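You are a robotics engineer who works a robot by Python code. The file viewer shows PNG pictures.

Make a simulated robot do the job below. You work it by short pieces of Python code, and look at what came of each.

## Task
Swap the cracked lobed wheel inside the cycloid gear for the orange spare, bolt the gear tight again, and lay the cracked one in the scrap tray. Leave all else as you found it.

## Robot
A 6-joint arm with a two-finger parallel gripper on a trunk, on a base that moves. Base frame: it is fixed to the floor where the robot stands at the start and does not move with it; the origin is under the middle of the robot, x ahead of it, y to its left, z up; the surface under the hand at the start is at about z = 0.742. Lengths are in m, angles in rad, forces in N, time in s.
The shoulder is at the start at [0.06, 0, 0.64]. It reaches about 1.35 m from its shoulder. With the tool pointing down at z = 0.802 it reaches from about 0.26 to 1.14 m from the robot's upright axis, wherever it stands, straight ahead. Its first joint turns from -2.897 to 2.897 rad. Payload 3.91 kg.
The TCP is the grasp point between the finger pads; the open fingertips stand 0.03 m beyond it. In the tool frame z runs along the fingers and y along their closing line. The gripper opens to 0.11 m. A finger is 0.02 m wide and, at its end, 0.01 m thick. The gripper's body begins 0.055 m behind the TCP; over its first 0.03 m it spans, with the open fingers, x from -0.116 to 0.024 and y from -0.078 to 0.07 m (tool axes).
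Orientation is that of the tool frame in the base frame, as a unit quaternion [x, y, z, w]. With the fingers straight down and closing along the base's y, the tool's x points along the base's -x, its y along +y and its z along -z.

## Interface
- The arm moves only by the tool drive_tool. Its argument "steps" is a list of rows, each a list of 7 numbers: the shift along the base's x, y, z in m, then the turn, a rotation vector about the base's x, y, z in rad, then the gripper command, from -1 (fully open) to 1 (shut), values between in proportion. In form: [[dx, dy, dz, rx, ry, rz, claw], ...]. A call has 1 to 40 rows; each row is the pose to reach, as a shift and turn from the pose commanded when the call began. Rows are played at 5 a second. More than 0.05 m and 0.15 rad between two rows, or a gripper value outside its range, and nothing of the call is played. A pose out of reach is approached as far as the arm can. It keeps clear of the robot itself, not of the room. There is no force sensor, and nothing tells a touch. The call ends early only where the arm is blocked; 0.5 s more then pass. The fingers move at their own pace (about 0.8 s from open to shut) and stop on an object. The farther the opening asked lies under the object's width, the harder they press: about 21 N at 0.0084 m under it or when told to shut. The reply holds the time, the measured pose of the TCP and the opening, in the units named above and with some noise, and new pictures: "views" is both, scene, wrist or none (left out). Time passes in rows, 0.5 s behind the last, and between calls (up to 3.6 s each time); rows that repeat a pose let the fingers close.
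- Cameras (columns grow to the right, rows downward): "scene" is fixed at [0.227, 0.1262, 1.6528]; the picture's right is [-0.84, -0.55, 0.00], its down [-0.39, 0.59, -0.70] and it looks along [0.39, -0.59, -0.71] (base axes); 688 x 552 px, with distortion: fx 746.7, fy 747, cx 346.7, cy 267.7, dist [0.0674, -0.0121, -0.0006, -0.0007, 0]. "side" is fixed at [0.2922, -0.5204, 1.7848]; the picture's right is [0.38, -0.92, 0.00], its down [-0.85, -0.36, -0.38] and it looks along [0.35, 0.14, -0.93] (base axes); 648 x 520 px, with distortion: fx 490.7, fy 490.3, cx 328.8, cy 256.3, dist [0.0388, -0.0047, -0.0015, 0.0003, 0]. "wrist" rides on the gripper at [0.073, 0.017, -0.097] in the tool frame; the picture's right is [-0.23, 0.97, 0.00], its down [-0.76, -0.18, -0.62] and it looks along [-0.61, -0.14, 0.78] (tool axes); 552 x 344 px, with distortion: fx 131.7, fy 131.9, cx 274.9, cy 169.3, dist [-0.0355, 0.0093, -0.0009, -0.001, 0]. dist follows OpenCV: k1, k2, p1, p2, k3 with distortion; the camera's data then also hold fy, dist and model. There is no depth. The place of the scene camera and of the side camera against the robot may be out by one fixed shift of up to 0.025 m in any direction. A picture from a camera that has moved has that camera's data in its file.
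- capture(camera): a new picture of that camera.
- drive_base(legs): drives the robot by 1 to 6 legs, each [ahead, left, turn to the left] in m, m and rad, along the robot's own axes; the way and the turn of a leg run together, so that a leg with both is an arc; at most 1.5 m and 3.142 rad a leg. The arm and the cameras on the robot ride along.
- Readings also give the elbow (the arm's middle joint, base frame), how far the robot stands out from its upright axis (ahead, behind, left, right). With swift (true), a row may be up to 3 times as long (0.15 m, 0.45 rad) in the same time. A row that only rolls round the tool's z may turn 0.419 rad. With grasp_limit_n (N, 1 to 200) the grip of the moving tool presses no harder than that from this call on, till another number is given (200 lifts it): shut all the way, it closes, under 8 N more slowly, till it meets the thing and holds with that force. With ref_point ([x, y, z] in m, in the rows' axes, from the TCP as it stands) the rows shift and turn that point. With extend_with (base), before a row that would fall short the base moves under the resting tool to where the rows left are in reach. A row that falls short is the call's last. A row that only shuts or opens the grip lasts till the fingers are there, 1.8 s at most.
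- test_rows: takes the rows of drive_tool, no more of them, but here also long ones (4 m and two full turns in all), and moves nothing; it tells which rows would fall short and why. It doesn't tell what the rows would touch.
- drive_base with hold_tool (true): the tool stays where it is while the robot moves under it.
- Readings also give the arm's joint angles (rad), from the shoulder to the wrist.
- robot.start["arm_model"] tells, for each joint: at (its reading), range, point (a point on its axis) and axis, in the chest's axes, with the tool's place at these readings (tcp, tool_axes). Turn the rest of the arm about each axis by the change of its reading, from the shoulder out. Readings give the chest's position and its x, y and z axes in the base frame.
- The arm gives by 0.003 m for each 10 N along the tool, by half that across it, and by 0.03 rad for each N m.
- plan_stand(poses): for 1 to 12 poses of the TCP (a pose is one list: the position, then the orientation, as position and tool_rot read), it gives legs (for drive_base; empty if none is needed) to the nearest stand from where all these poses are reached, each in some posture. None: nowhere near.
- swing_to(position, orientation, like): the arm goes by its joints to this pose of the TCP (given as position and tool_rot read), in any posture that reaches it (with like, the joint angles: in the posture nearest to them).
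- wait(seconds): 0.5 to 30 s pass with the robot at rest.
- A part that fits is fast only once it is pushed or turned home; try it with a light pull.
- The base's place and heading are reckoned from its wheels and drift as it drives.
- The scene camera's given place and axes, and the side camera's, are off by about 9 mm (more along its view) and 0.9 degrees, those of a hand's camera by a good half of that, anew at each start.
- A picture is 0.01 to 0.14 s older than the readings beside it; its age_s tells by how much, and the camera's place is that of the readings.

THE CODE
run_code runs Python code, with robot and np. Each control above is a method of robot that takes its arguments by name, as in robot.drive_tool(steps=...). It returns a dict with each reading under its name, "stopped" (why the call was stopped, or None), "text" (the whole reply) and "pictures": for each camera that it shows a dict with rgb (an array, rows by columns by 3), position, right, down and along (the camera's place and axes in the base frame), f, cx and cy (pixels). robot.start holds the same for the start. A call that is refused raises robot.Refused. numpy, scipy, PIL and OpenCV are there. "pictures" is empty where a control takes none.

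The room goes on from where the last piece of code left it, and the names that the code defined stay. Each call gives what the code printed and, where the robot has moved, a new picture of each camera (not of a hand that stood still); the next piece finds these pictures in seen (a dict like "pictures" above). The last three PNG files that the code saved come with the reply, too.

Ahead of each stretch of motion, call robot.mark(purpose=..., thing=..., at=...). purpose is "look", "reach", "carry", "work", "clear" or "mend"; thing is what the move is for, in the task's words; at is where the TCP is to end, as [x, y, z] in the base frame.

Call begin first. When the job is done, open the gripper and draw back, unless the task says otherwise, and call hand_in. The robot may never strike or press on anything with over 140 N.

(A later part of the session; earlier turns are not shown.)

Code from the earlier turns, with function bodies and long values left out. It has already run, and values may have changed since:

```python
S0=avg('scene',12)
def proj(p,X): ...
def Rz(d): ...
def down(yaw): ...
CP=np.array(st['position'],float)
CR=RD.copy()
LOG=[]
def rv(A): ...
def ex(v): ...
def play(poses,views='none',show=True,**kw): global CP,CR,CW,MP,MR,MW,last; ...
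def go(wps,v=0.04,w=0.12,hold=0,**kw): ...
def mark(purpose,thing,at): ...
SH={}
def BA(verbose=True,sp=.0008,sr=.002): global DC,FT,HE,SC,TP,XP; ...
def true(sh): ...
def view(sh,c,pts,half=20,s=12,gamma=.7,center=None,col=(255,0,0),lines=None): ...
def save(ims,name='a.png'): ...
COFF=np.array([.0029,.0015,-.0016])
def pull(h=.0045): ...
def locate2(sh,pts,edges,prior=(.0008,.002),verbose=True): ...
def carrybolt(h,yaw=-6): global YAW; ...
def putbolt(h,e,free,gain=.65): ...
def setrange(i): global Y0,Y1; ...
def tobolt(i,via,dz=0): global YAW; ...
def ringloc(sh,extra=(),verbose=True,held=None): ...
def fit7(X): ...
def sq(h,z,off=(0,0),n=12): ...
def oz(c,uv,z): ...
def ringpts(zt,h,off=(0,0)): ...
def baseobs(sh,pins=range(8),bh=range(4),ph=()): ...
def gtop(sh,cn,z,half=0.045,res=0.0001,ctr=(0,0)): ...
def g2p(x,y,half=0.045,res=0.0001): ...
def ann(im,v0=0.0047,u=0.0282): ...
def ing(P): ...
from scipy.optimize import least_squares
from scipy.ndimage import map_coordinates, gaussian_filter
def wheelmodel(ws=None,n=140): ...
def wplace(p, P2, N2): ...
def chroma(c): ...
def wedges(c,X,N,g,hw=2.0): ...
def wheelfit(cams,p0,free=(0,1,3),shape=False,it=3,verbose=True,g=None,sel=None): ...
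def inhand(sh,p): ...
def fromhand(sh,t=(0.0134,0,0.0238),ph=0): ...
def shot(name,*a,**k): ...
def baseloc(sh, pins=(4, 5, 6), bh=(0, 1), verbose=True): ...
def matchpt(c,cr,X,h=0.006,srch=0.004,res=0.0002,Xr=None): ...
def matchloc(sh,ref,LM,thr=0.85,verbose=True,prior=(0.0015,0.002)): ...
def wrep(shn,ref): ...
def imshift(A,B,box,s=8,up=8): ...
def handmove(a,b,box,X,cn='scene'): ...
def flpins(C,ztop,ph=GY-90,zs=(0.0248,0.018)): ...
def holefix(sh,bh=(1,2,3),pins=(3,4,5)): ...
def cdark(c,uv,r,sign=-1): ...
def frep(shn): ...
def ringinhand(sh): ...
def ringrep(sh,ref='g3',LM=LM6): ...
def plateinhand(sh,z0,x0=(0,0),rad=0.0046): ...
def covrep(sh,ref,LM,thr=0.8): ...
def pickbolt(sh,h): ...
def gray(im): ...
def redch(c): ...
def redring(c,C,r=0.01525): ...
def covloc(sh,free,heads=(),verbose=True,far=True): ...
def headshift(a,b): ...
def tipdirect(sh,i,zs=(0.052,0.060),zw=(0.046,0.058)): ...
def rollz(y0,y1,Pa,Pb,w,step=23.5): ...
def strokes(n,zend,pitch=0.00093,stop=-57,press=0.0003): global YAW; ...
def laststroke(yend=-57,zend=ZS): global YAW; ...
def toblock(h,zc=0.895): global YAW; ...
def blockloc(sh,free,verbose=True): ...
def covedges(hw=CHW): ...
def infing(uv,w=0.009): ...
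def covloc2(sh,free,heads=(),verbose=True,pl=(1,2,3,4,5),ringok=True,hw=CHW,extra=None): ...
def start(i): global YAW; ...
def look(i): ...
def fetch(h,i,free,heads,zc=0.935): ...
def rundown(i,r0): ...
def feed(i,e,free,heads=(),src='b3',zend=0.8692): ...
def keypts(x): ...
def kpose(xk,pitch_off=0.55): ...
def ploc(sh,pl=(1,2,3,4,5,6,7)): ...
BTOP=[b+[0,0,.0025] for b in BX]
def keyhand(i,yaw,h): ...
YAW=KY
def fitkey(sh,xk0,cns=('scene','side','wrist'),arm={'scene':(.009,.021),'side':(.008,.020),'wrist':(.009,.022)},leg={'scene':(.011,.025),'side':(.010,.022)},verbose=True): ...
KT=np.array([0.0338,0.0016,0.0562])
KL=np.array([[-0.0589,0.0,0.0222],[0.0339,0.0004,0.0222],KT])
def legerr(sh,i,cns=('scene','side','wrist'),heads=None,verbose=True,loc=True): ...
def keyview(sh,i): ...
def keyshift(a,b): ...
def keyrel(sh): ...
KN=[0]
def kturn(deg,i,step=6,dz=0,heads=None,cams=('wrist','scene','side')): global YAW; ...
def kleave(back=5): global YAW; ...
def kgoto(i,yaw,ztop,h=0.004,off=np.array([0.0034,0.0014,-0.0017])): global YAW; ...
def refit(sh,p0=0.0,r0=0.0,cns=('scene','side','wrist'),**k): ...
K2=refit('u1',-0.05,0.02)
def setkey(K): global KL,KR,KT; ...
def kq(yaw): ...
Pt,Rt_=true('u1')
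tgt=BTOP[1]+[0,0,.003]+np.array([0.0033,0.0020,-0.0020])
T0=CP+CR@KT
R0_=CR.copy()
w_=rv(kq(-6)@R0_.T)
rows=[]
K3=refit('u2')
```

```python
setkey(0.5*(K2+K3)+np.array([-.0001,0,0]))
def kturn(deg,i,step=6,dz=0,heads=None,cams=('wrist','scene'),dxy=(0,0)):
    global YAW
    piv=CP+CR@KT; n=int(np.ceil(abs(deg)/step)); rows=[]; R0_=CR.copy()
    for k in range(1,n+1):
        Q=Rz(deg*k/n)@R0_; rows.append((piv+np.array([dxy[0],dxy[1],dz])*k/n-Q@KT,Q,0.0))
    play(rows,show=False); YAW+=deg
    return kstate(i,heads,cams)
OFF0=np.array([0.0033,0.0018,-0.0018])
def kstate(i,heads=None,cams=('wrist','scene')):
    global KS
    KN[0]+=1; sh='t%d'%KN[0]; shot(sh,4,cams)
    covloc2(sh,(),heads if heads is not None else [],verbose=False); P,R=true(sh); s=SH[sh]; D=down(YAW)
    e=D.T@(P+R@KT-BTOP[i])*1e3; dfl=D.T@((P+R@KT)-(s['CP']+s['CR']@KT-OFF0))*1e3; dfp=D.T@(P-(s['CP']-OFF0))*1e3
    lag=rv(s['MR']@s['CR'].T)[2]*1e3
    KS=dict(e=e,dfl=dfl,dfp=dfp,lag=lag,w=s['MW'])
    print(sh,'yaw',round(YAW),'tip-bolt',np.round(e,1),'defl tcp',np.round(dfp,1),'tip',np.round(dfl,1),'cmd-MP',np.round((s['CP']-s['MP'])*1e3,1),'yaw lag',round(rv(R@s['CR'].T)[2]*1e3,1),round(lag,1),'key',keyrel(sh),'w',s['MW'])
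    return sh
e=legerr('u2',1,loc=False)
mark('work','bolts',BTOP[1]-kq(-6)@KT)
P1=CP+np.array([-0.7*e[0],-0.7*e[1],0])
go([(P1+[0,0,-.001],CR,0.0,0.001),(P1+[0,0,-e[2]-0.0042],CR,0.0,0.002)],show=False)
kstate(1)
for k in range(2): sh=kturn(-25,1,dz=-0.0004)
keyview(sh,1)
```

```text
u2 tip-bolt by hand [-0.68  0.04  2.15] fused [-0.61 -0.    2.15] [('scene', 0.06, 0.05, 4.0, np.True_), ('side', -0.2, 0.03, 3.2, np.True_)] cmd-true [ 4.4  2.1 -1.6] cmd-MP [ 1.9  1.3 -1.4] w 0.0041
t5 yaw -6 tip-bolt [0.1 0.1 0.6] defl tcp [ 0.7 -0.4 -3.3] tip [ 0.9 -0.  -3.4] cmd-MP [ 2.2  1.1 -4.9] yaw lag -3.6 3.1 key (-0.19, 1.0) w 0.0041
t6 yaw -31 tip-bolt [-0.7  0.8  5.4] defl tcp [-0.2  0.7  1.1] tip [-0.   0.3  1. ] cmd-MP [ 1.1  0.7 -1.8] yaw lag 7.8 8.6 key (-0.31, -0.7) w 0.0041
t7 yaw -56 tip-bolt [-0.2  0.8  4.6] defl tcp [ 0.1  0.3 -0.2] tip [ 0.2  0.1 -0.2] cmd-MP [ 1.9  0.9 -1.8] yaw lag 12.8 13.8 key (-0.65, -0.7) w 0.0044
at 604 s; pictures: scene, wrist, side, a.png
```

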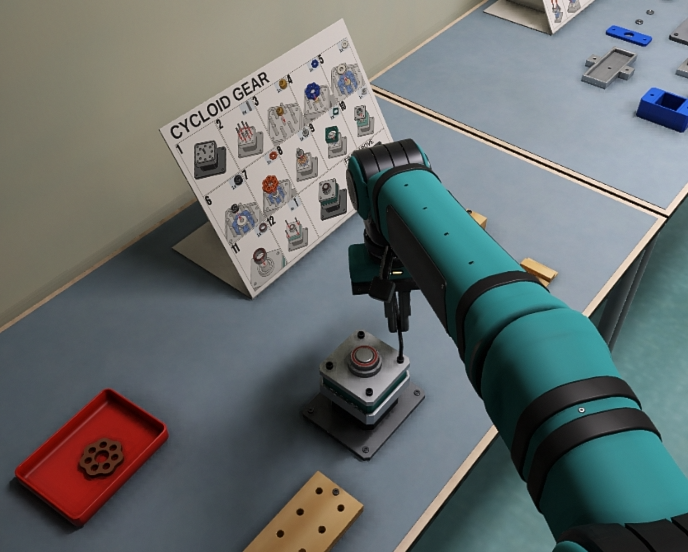

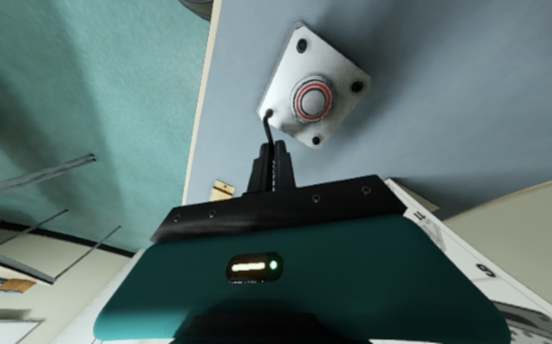

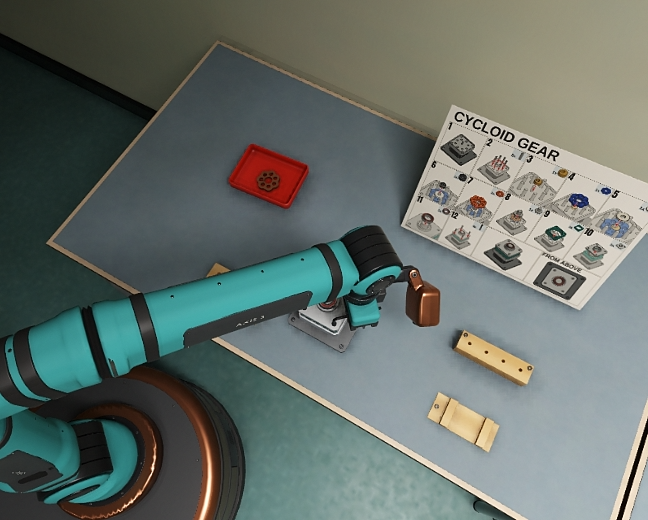

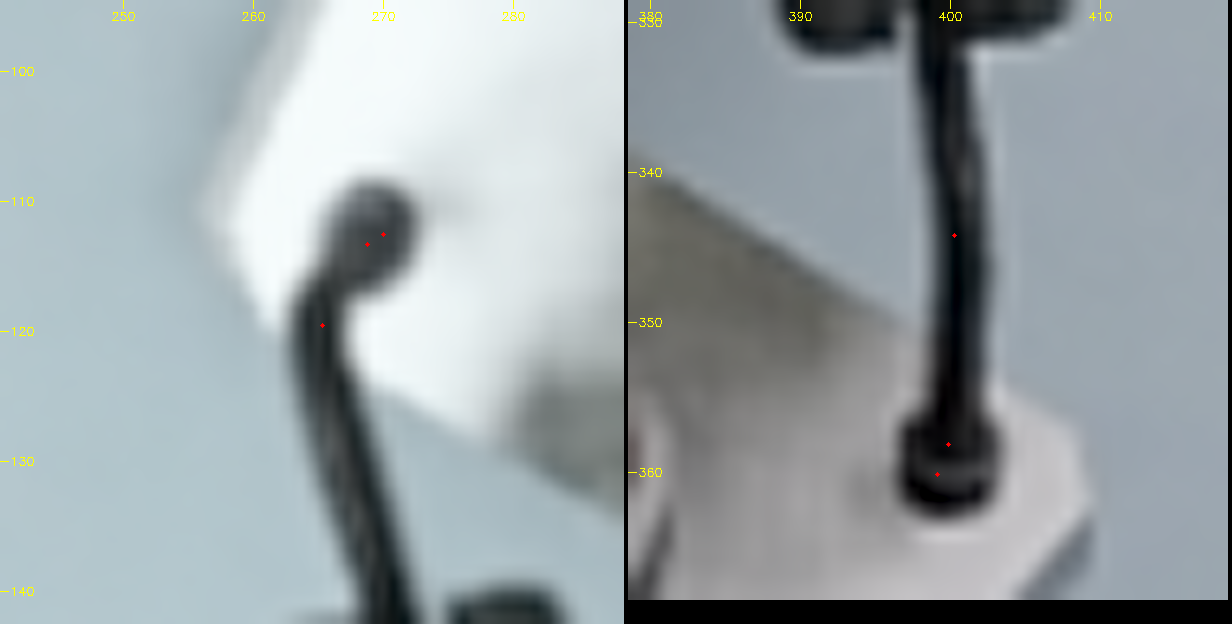

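```python
sh=kturn(-18,1)
if MW<0.0048: sh=kturn(-12,1)
keyview(sh,1)
```

```text
t8 yaw -74 tip-bolt [-0.5  1.5  5.2] defl tcp [-0.2  1.   0.3] tip [-0.4  0.7  0.4] cmd-MP [ 1.2  1.6 -1.4] yaw lag 13.4 12.6 key (-1.24, -1.6) w 0.0046
t9 yaw -86 tip-bolt [-0.2  2.2  5.2] defl tcp [-0.1  1.3  0.3] tip [-0.2  1.3  0.4] cmd-MP [ 0.8  0.9 -2.9] yaw lag 11.7 12.4 key (-1.62, -2.7) w 0.0052
at 606 s; pictures: scene, wrist, side, a.png
```

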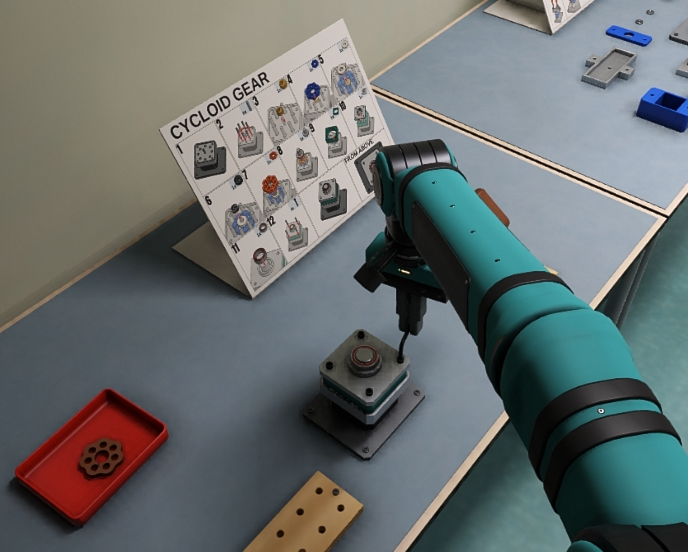

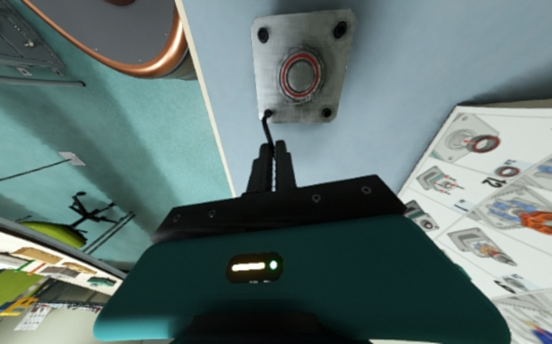

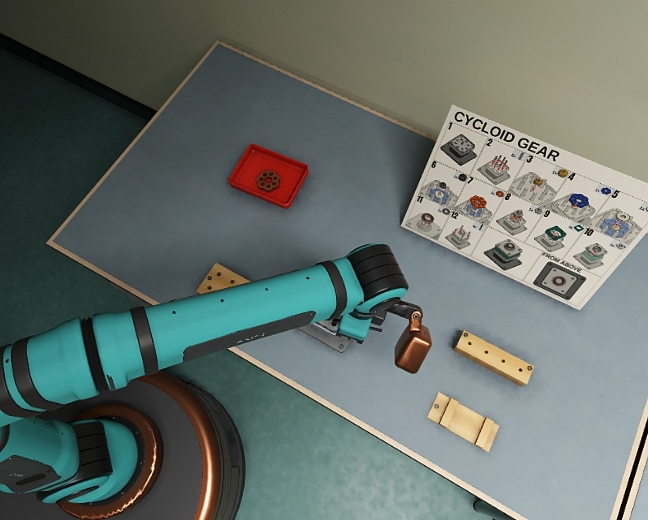

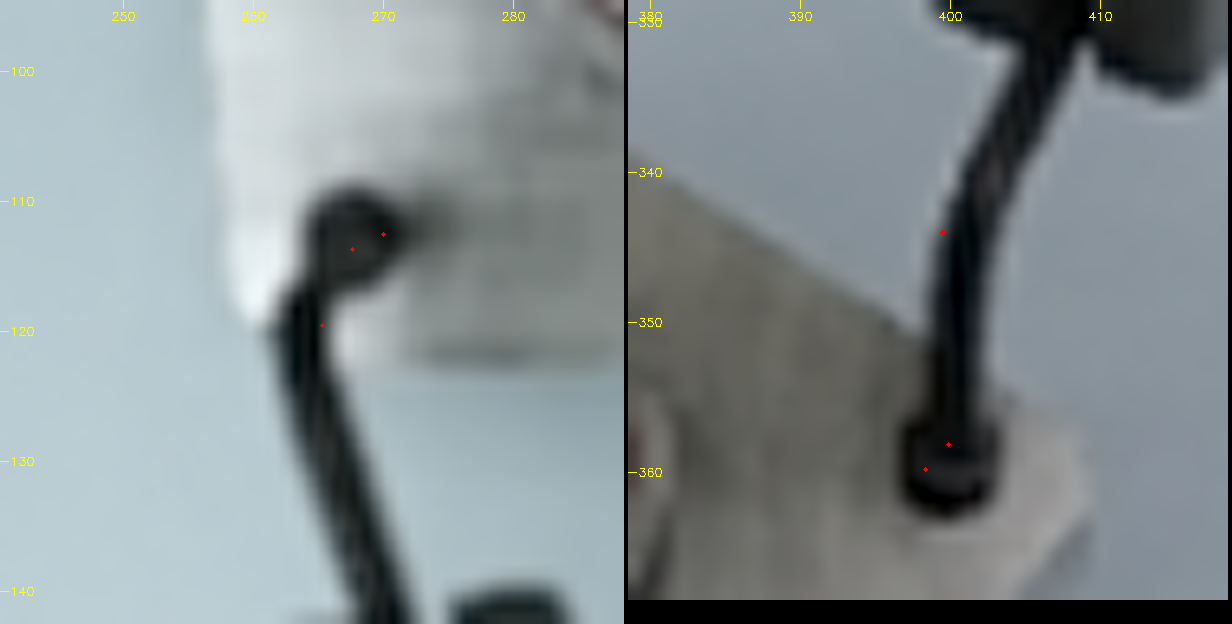

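```python
shot('v0',16,('scene',))
def headfit(ref,cur,i,top=True):
    c=SC; u0,v0=np.ravel(proj(c,BTOP[i])); A=gray(ref); B=gray(cur)
    # samples across the far (upper) rim of the head
    th=np.radians(np.arange(-65,66,5)); rr=np.arange(-1.6,1.61,.2)
    uu=u0+np.outer(np.sin(th),3.25+rr); vv=v0-np.outer(np.cos(th),2.55+rr)
    a=map_coordinates(A,[vv,uu],order=3)
    def f(x):
        b=map_coordinates(B,[vv+x[1],uu+x[0]],order=3); return ((b*(x[2]+x[4]*np.sin(th)[:,None])+x[3])-a).ravel()
    s=least_squares(f,[0,0,1,0,0],diff_step=None,x_scale=[.1,.1,.1,5,.1]); 
    k=np.linalg.norm(np.ravel(proj(c,BTOP[i]+[0,0,.001]))-[u0,v0])
    return round(-s.x[1]/k,3),round(s.x[0],2),round(float(np.std(s.fun)),1)
refs={'S0':S0['rgb']}; refs.update({n:SH[n]['scene']['rgb'] for n in ['s9','s10','s11','s12','s13','s24','s25']})
for i in (3,2,0,1):
    print('bolt',i)
    print('  originals vs S0',[(n,headfit(refs['S0'],r,i)) for n,r in refs.items() if n!='S0'])
    print('  now vs',[(n,headfit(r,SH['v0']['scene']['rgb'],i)) for n,r in refs.items()])
    print('  kk vs',[(n,headfit(refs[n],SH['kk']['scene']['rgb'],i)) for n in ['S0','s9','s10','s11']])
save([view(n,'scene',[],half=8,s=25,center=BTOP[i]) for i in (3,2) for n in ['s24','v0']])
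```

```text
bolt 3
  originals vs S0 [('s9', (np.float64(0.029), np.float64(0.01), 5.6)), ('s10', (np.float64(0.001), np.float64(0.0), 0.6)), ('s11', (np.float64(-0.001), np.float64(-0.0), 0.5)), ('s12', (np.float64(0.031), np.float64(0.01), 4.7)), ('s13', (np.float64(0.048), np.float64(0.0), 4.8)), ('s24', (np.float64(0.023), np.float64(-0.01), 4.2)), ('s25', (np.float64(0.033), np.float64(-0.01), 4.7))]
  now vs [('S0', (np.float64(0.008), np.float64(0.01), 5.5)), ('s9', (np.float64(-0.058), np.float64(-0.01), 1.6)), ('s10', (np.float64(-0.001), np.float64(-0.0), 5.3)), ('s11', (np.float64(-0.0), np.float64(-0.01), 5.3)), ('s12', (np.float64(-0.031), np.float64(0.01), 1.8)), ('s13', (np.float64(-0.028), np.float64(0.01), 1.6)), ('s24', (np.float64(-0.007), np.float64(0.0), 1.3)), ('s25', (np.float64(-0.01), np.float64(0.0), 1.3))]
  kk vs [('S0', (np.float64(-0.257), np.float64(-0.18), 41.9)), ('s9', (np.float64(0.301), np.float64(-0.3), 21.3)), ('s10', (np.float64(-0.349), np.float64(0.03), 41.6)), ('s11', (np.float64(-0.448), np.float64(-0.09), 41.0))]
bolt 2
  originals vs S0 [('s9', (np.float64(0.078), np.float64(0.0), 3.2)), ('s10', (np.float64(0.032), np.float64(0.0), 2.1)), ('s11', (np.float64(0.013), np.float64(-0.0), 2.0)), ('s12', (np.float64(0.034), np.float64(0.0), 2.2)), ('s13', (np.float64(0.024), np.float64(0.01), 1.9)), ('s24', (np.float64(0.064), np.float64(0.01), 6.8)), ('s25', (np.float64(0.028), np.float64(0.01), 5.5))]
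  now vs [('S0', (np.float64(0.046), np.float64(-0.0), 4.5)), ('s9', (np.float64(-0.061), np.float64(-0.03), 1.7)), ('s10', (np.float64(0.007), np.float64(-0.0), 4.6)), ('s11', (np.float64(0.011), np.float64(-0.0), 4.7)), ('s12', (np.float64(0.014), np.float64(-0.01), 2.5)), ('s13', (np.float64(0.014), np.float64(-0.0), 2.8)), ('s24', (np.float64(-0.016), np.float64(-0.0), 2.0)), ('s25', (np.float64(-0.012), np.float64(-0.01), 1.5))]
  kk vs [('S0', (np.float64(-0.0), np.float64(-0.0), 1.3)), ('s9', (np.float64(-0.094), np.float64(-0.01), 1.9)), ('s10', (np.float64(-0.033), np.float64(0.0), 1.3)), ('s11', (np.float64(-0.011), np.float64(0.01), 1.4))]
bolt 0
  originals vs S0 [('s9', (np.float64(0.114), np.float64(0.05), 9.0)), ('s10', (np.float64(0.022), np.float64(-0.0), 1.5)), ('s11', (np.float64(0.001), np.float64(0.0), 1.2)), ('s12', (np.float64(-0.034), np.float64(0.01), 4.3)), ('s13', (np.float64(-0.303), np.float64(-0.08), 46.4)), ('s24', (np.float64(0.479), np.float64(0.03), 11.3)), ('s25', (np.float64(0.226), np.float64(0.0), 12.6))]
  now vs [('S0', (np.float64(0.287), np.float64(-0.03), 10.8)), ('s9', (np.float64(0.09), np.float64(-0.07), 3.6)), ('s10', (np.float64(0.223), np.float64(-0.02), 10.2)), ('s11', (np.float64(0.36), np.float64(-0.06), 10.3)), ('s12', (np.float64(0.404), np.float64(-0.07), 8.6)), ('s13', (np.float64(-0.301), np.float64(0.09), 32.5)), ('s24', (np.float64(-0.071), np.float64(-0.01), 5.1)), ('s25', (np.float64(-0.106), np.float64(-0.04), 4.2))]
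  kk vs [('S0', (np.float64(0.042), np.float64(-0.01), 9.1)), ('s9', (np.float64(-0.018), np.float64(-0.04), 3.3)), ('s10', (np.float64(0.074), np.float64(-0.04), 7.9)), ('s11', (np.float64(0.059), np.float64(-0.04), 8.5))]
bolt 1
  originals vs S0 [('s9', (np.float64(-0.01), np.float64(-0.0), 1.3)), ('s10', (np.float64(0.093), np.float64(0.0), 4.3)), ('s11', (np.float64(0.113), np.float64(-0.01), 3.7)), ('s12', (np.float64(-0.002), np.float64(-0.0), 0.4)), ('s13', (np.float64(0.005), np.float64(-0.0), 0.4)), ('s24', (np.float64(-0.012), np.float64(-0.0), 50.7)), ('s25', (np.float64(-0.061), np.float64(0.02), 50.5))]
  now vs [('S0', (np.float64(-0.659), np.float64(-0.14), 52.4)), ('s9', (np.float64(-0.458), np.float64(-0.04), 49.7)), ('s10', (np.float64(-0.553), np.float64(-0.15), 30.5)), ('s11', (np.float64(-0.582), np.float64(-0.1), 31.6)), ('s12', (np.float64(-0.56), np.float64(-0.13), 52.1)), ('s13', (np.float64(-0.544), np.float64(-0.06), 52.4)), ('s24', (np.float64(-0.051), np.float64(-0.02), 6.1)), ('s25', (np.float64(-0.027), np.float64(-0.25), 5.3))]
  kk vs [('S0', (np.float64(0.115), np.float64(-0.0), 2.8)), ('s9', (np.float64(0.13), np.float64(-0.0), 2.8)), ('s10', (np.float64(-0.005), np.float64(-0.0), 2.1)), ('s11', (np.float64(0.002), np.float64(0.0), 1.9))]
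at 606 s; pictures: a.png
```

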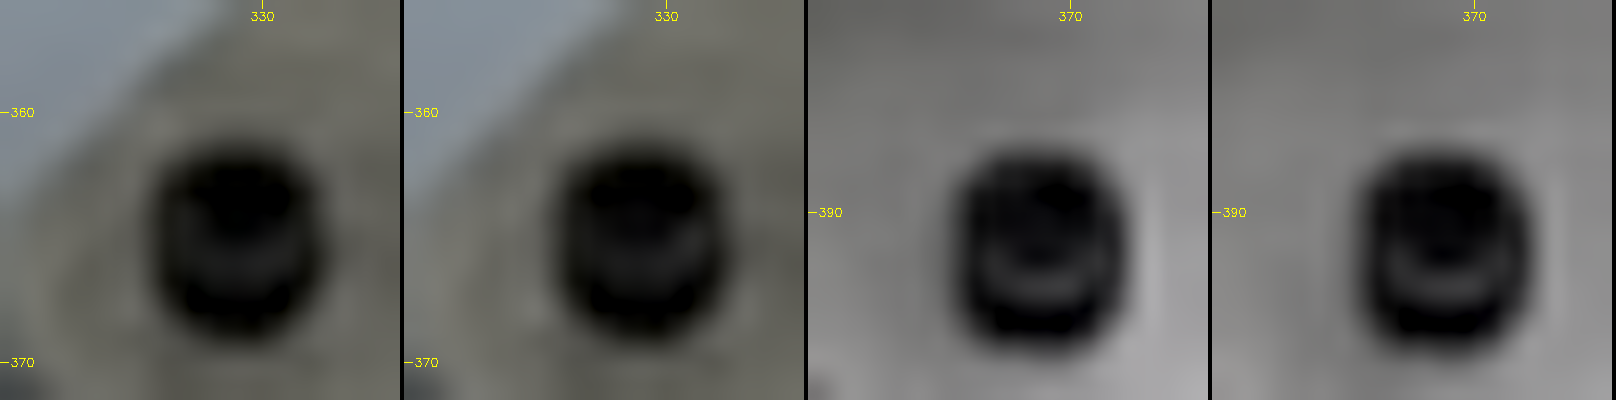

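```python
for L in LOG[-26:]:
    tip=L['CP']+L['CR']@KT; tm=L['MP']+L['MR']@KT
    print(round(L['t'],1),'yaw',round(np.degrees(np.arctan2(-L['CR'][1,0],-L['CR'][0,0])),1),'tipcmd',np.round(tip,4),'meas-cmd',np.round((tm-tip)*1e3,1),'rot',np.round(rv(L['MR']@L['CR'].T)*1e3,0),'w',L['MW'])
```

```text
551.5 yaw 157.1 tipcmd [ 0.6089 -0.3753  0.8064] meas-cmd [-3.5 -1.1  2.6] rot [ 3.  4. -2.] w 0.0089
552.1 yaw 157.1 tipcmd [ 0.6089 -0.3753  0.8064] meas-cmd [-3.2 -1.9  2. ] rot [ 3.  5. -4.] w 0.0137
559.4 yaw 157.1 tipcmd [ 0.6089 -0.3753  0.806 ] meas-cmd [-2.3 -1.5  1.4] rot [-3.  5. -2.] w 0.0086
561.9 yaw -57.0 tipcmd [ 0.5672 -0.3327  0.806 ] meas-cmd [-3.7 -1.4  1.5] rot [2. 4. 5.] w 0.0139
568.0 yaw 157.1 tipcmd [ 0.6089 -0.3753  0.806 ] meas-cmd [-4.2 -3.2  1.2] rot [-5.  5. -6.] w 0.0086
568.7 yaw 157.1 tipcmd [ 0.6089 -0.3753  0.806 ] meas-cmd [-2.6 -0.1  0.7] rot [ 2. -2.  0.] w 0.014
576.1 yaw 157.1 tipcmd [ 0.6089 -0.3753  0.806 ] meas-cmd [-3.1 -1.2  1.4] rot [-6.  1. -6.] w 0.0085
578.6 yaw -57.0 tipcmd [ 0.5672 -0.3327  0.806 ] meas-cmd [-1.3 -2.1  0.8] rot [0. 4. 2.] w 0.0147
581.4 yaw -6.3 tipcmd [ 0.5226 -0.2386  0.7546] meas-cmd [-3.1 -0.9  1.3] rot [-1.  1.  1.] w 0.0155
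582.6 yaw -6.3 tipcmd [ 0.5184 -0.2385  0.7391] meas-cmd [-2.9 -0.3  0.7] rot [1. 3. 1.] w 0.0126
583.4 yaw -6.3 tipcmd [ 0.5184 -0.2385  0.7391] meas-cmd [-2.9 -0.3  0.6] rot [ 1.  3. -1.] w 0.0042
586.2 yaw -6.0 tipcmd [ 0.5846 -0.3588  0.8411] meas-cmd [-1.3  0.4  2.3] rot [ 0.  0. -1.] w 0.0041
587.0 yaw -6.0 tipcmd [ 0.5845 -0.3602  0.8379] meas-cmd [-1.   0.9  1.2] rot [ 0.  0. -1.] w 0.0041
588.4 yaw -6.0 tipcmd [ 0.5844 -0.3602  0.8318] meas-cmd [-2.6 -0.7  4.2] rot [ 2. -0. -1.] w 0.0042
590.0 yaw -31.0 tipcmd [ 0.5846 -0.3615  0.8318] meas-cmd [-1.3 -0.   1.9] rot [ 4. -7.  5.] w 0.0041
591.4 yaw -56.0 tipcmd [ 0.5842 -0.3628  0.8318] meas-cmd [-0.8 -0.5  1.8] rot [-3. -5.  8.] w 0.0042
592.7 yaw -76.0 tipcmd [ 0.5835 -0.3637  0.8313] meas-cmd [-0.3 -0.4  2.9] rot [ -0. -10.  11.] w 0.0044
594.0 yaw -96.0 tipcmd [ 0.5826 -0.3643  0.8313] meas-cmd [1.1 0.  2.7] rot [ -2. -10.  10.] w 0.005
595.0 yaw -91.0 tipcmd [ 0.5828 -0.3642  0.8383] meas-cmd [-2.3  0.1 -2.9] rot [ 1. -1.  0.] w 0.0041
598.4 yaw -6.0 tipcmd [ 0.5098 -0.4193  0.8399] meas-cmd [-1.6 -1.9  2.7] rot [-2.  6. -1.] w 0.0041
599.6 yaw -6.2 tipcmd [ 0.5071 -0.42    0.8434] meas-cmd [-1.9 -0.9  1.4] rot [ 7. -1.  1.] w 0.0041
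600.6 yaw -6.2 tipcmd [ 0.5075 -0.42    0.8371] meas-cmd [-2.3 -0.9  5. ] rot [5. 3. 3.] w 0.0041
602.1 yaw -31.2 tipcmd [ 0.5075 -0.42    0.8367] meas-cmd [-1.5 -1.   1.9] rot [1. 4. 9.] w 0.0041
603.6 yaw -56.2 tipcmd [ 0.5075 -0.42    0.8363] meas-cmd [-2.1 -1.   1.8] rot [ 5. -3. 14.] w 0.0044
604.6 yaw -74.2 tipcmd [ 0.5075 -0.42    0.8363] meas-cmd [-1.2 -1.8  1.2] rot [-2. -7. 13.] w 0.0046
605.5 yaw -86.2 tipcmd [ 0.5075 -0.42    0.8363] meas-cmd [-0.7 -1.   2.8] rot [ -1. -10.  12.] w 0.0052
at 606 s; pictures: none, as the robot has not moved
```

```python
from PIL import Image
Image.fromarray(SH['v0']['scene']['rgb']).resize((1376,1104),Image.LANCZOS).save('a.png')
Image.fromarray(SH['v0']['side']['rgb']).resize((1296,1040),Image.LANCZOS).save('b.png') if 'side' in SH['v0'] else None
Image.fromarray(SH['v0']['wrist']['rgb']).resize((1104,688),Image.LANCZOS).save('c.png') if 'wrist' in SH['v0'] else None
print(SH['v0'].keys())
```

```text
Traceback (most recent call last):
  File "code179", line 2, in <module>
    Image.fromarray(SH['v0']['scene']['rgb']).resize((1376,1104),Image.LANCZOS).save('a.png')
    ~~~~~~~~~~~~~~~^^^^^^^^^^^^^^^^^^^^^^^^^^
TypeError: Cannot handle this data type: (1, 1, 3), <f8
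at 606 s; pictures: none, as the robot has not moved
```

```python
def sv(rgb,name,s=2):
    a=np.clip(rgb,0,255).astype(np.uint8); Image.fromarray(a).resize((a.shape[1]*s,a.shape[0]*s),Image.LANCZOS).save(name)
print(SH['v0'].keys())
for c,n in [('scene','a.png'),('side','b.png'),('wrist','c.png')]:
    if c in SH['v0']: sv(SH['v0'][c]['rgb'],n)
```

```text
dict_keys(['t', 'CP', 'CR', 'CW', 'MP', 'MR', 'MW', 'q', 'scene'])
at 606 s; pictures: a.png
```

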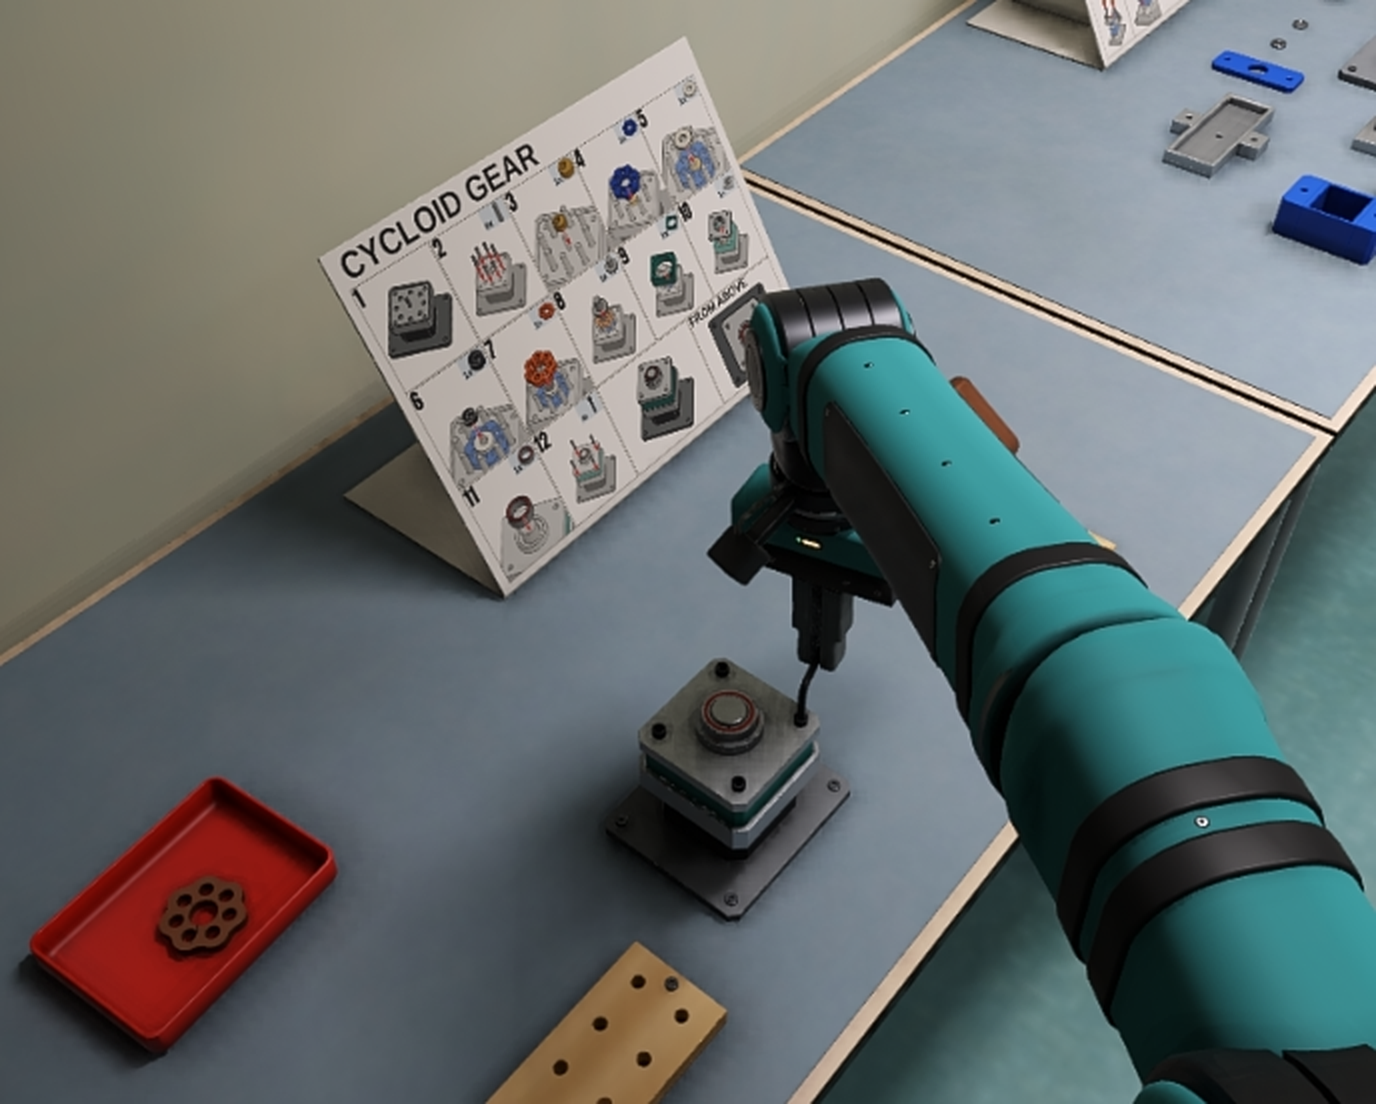

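```python
d=-CR[:2,1]*0.0006
sh=kturn(-15,1,step=5,dxy=d); keyview(sh,1)
```

```text
t10 yaw -101 tip-bolt [-0.5  3.3  2.7] defl tcp [-0.3  3.2 -2.3] tip [-0.6  3.1 -2.2] cmd-MP [-1.9  2.1 -2.6] yaw lag 15.9 16.1 key (-2.08, -3.7) w 0.0059
at 607 s; pictures: scene, wrist, side, a.png
```

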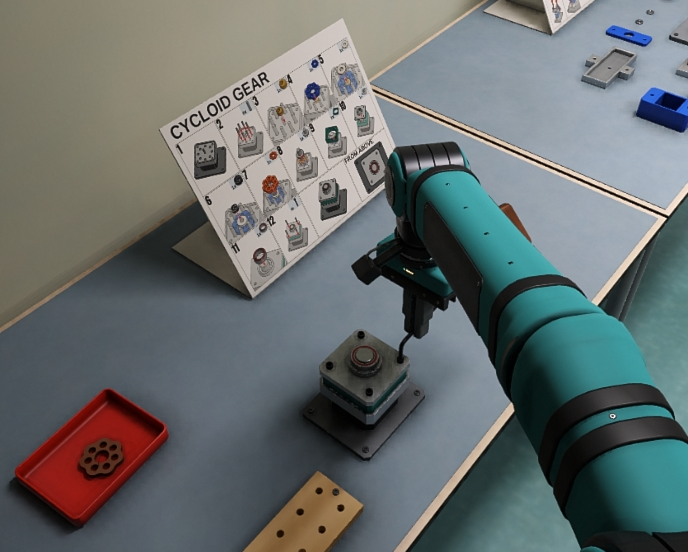

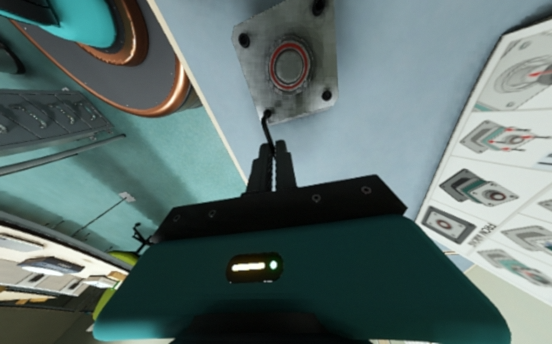

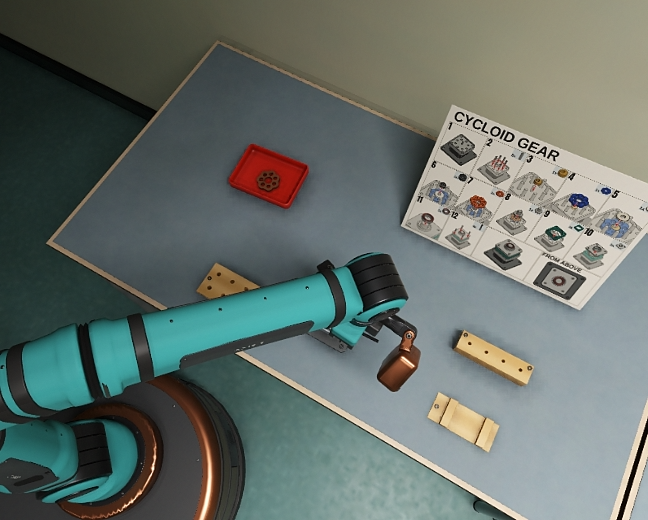

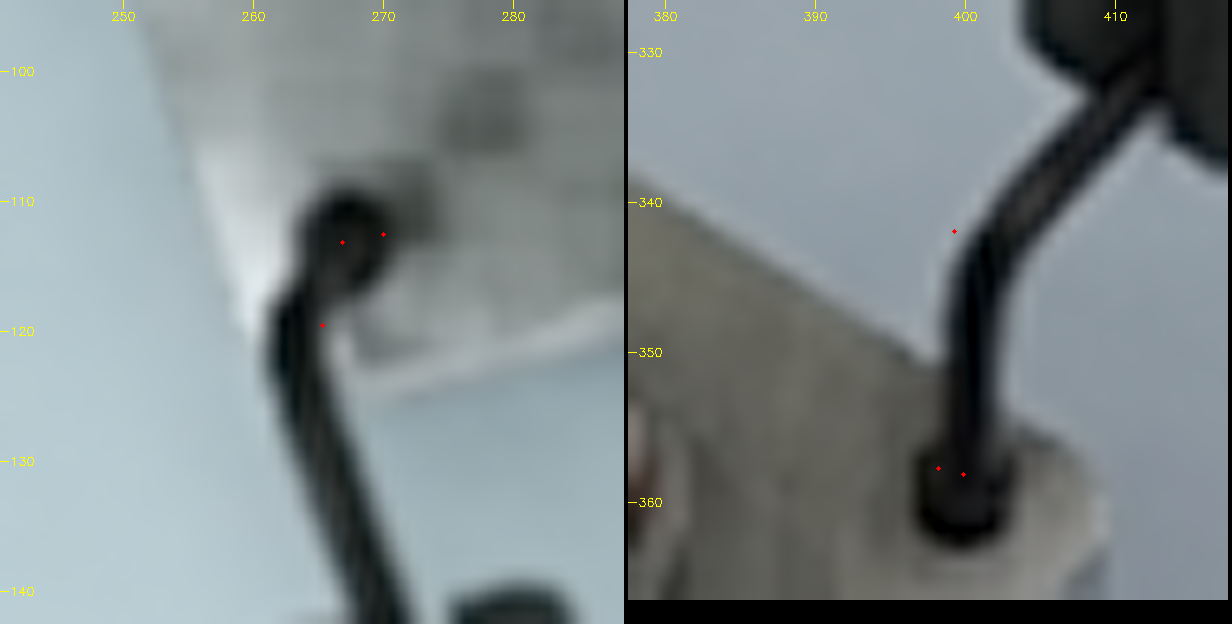

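```python
sh=kturn(8,1,step=4,cams=('wrist','scene','side')); keyview(sh,1)
```

```text
t11 yaw -93 tip-bolt [-0.3 -0.9  4.4] defl tcp [-0.3 -1.4 -0.4] tip [-0.3 -1.2 -0.4] cmd-MP [ 2.9  1.9 -3. ] yaw lag -8.1 -9.7 key (-0.05, 1.1) w 0.0037
at 607 s; pictures: scene, wrist, side, a.png
```

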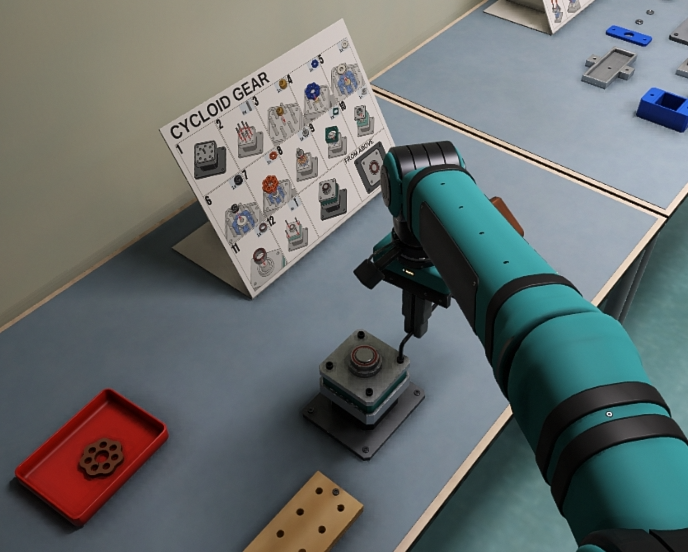

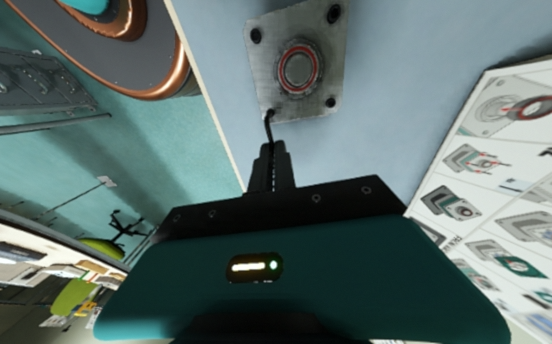

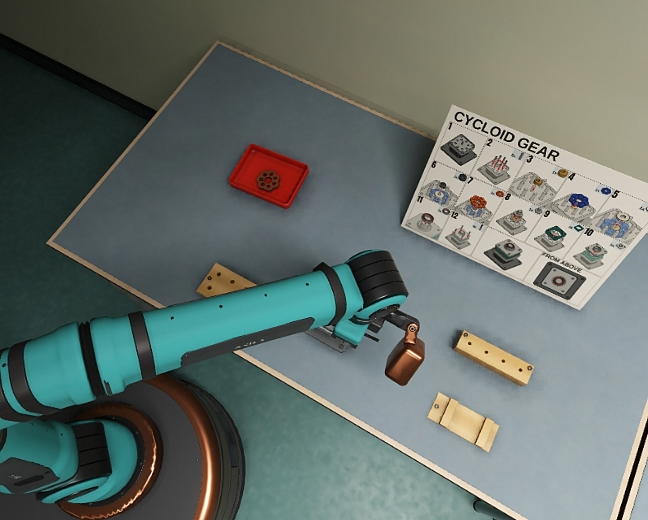

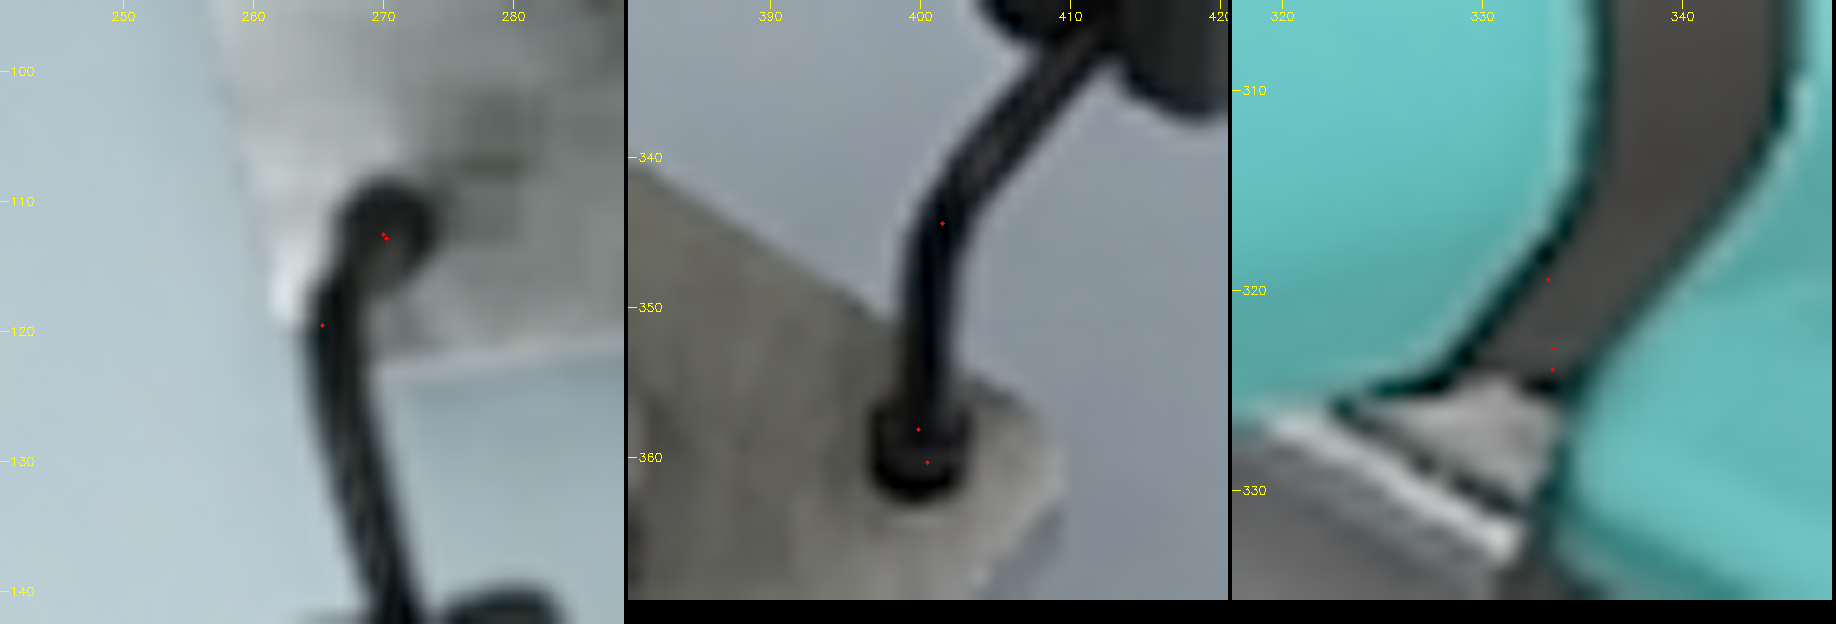

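```python
sh=kturn(-2.6,1,step=4,cams=('wrist','scene'))
```

```text
t12 yaw -96 tip-bolt [ 0.6 -1.3  7.4] defl tcp [ 0.6 -1.5  2.6] tip [ 0.6 -1.5  2.6] cmd-MP [ 1.3  1.7 -2.1] yaw lag 6.9 8.6 key (-0.3, 0.5) w 0.0038
at 608 s; pictures: scene, wrist, side
```

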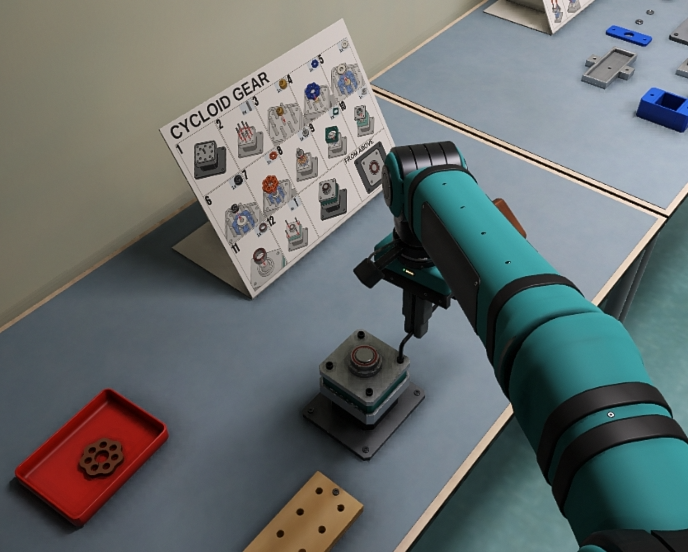

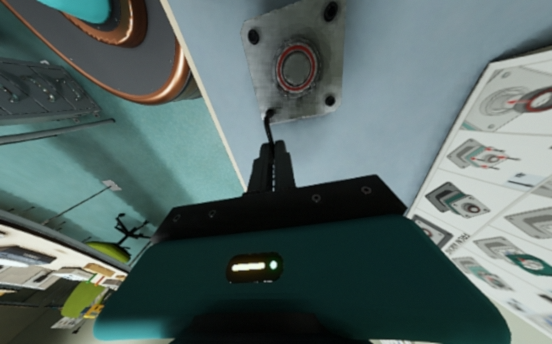

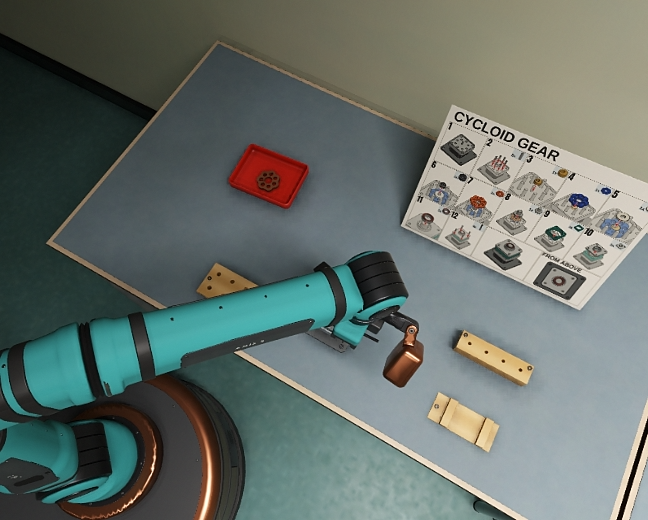

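```python
P0=CP.copy(); R0=CR.copy()
mark('carry','hex key',P0+[0,0,.011])
play([(P0+[0,0,z],R0,0.0) for z in (.0012,.0028,.0048,.0075,.011)])
shot('k1',5,('wrist','scene','side')); covloc2('k1',(),[]); print(keyrel('k1'))
Kn=refit('k1',cns=('scene','wrist'))
```

```text
t 609.2 pos [ 0.5046 -0.4573  0.8983] err mm [-0.9 -1.  -7.6] rot mrad [ 1. -6.  8.] w 0.0042 q [0.806, 0.124, 0.0, 1.744, 0.016, 1.388, 0.848]
loc [-0.5 -0.1  2.2 -0.5  1.3  0. ] pts [[0.9, -3.2]] edges [(18, 0.25), (7, 0.56), (14, -0.32), (5, -0.24)]
(-0.29, 0.3)
[('scene', True, 0.18, 4.3), ('scene', False, -0.0, 4.2), ('wrist', True, 0.0, 5.2)] [-95.   -0.5  -0.4]
corner [34.1  -0.21 29.03] tip [30.81  2.38 62.77] arm [-0.995 -0.004 -0.097] leg [-0.097  0.076  0.992]
at 609 s; pictures: scene, wrist, side, a.png
```

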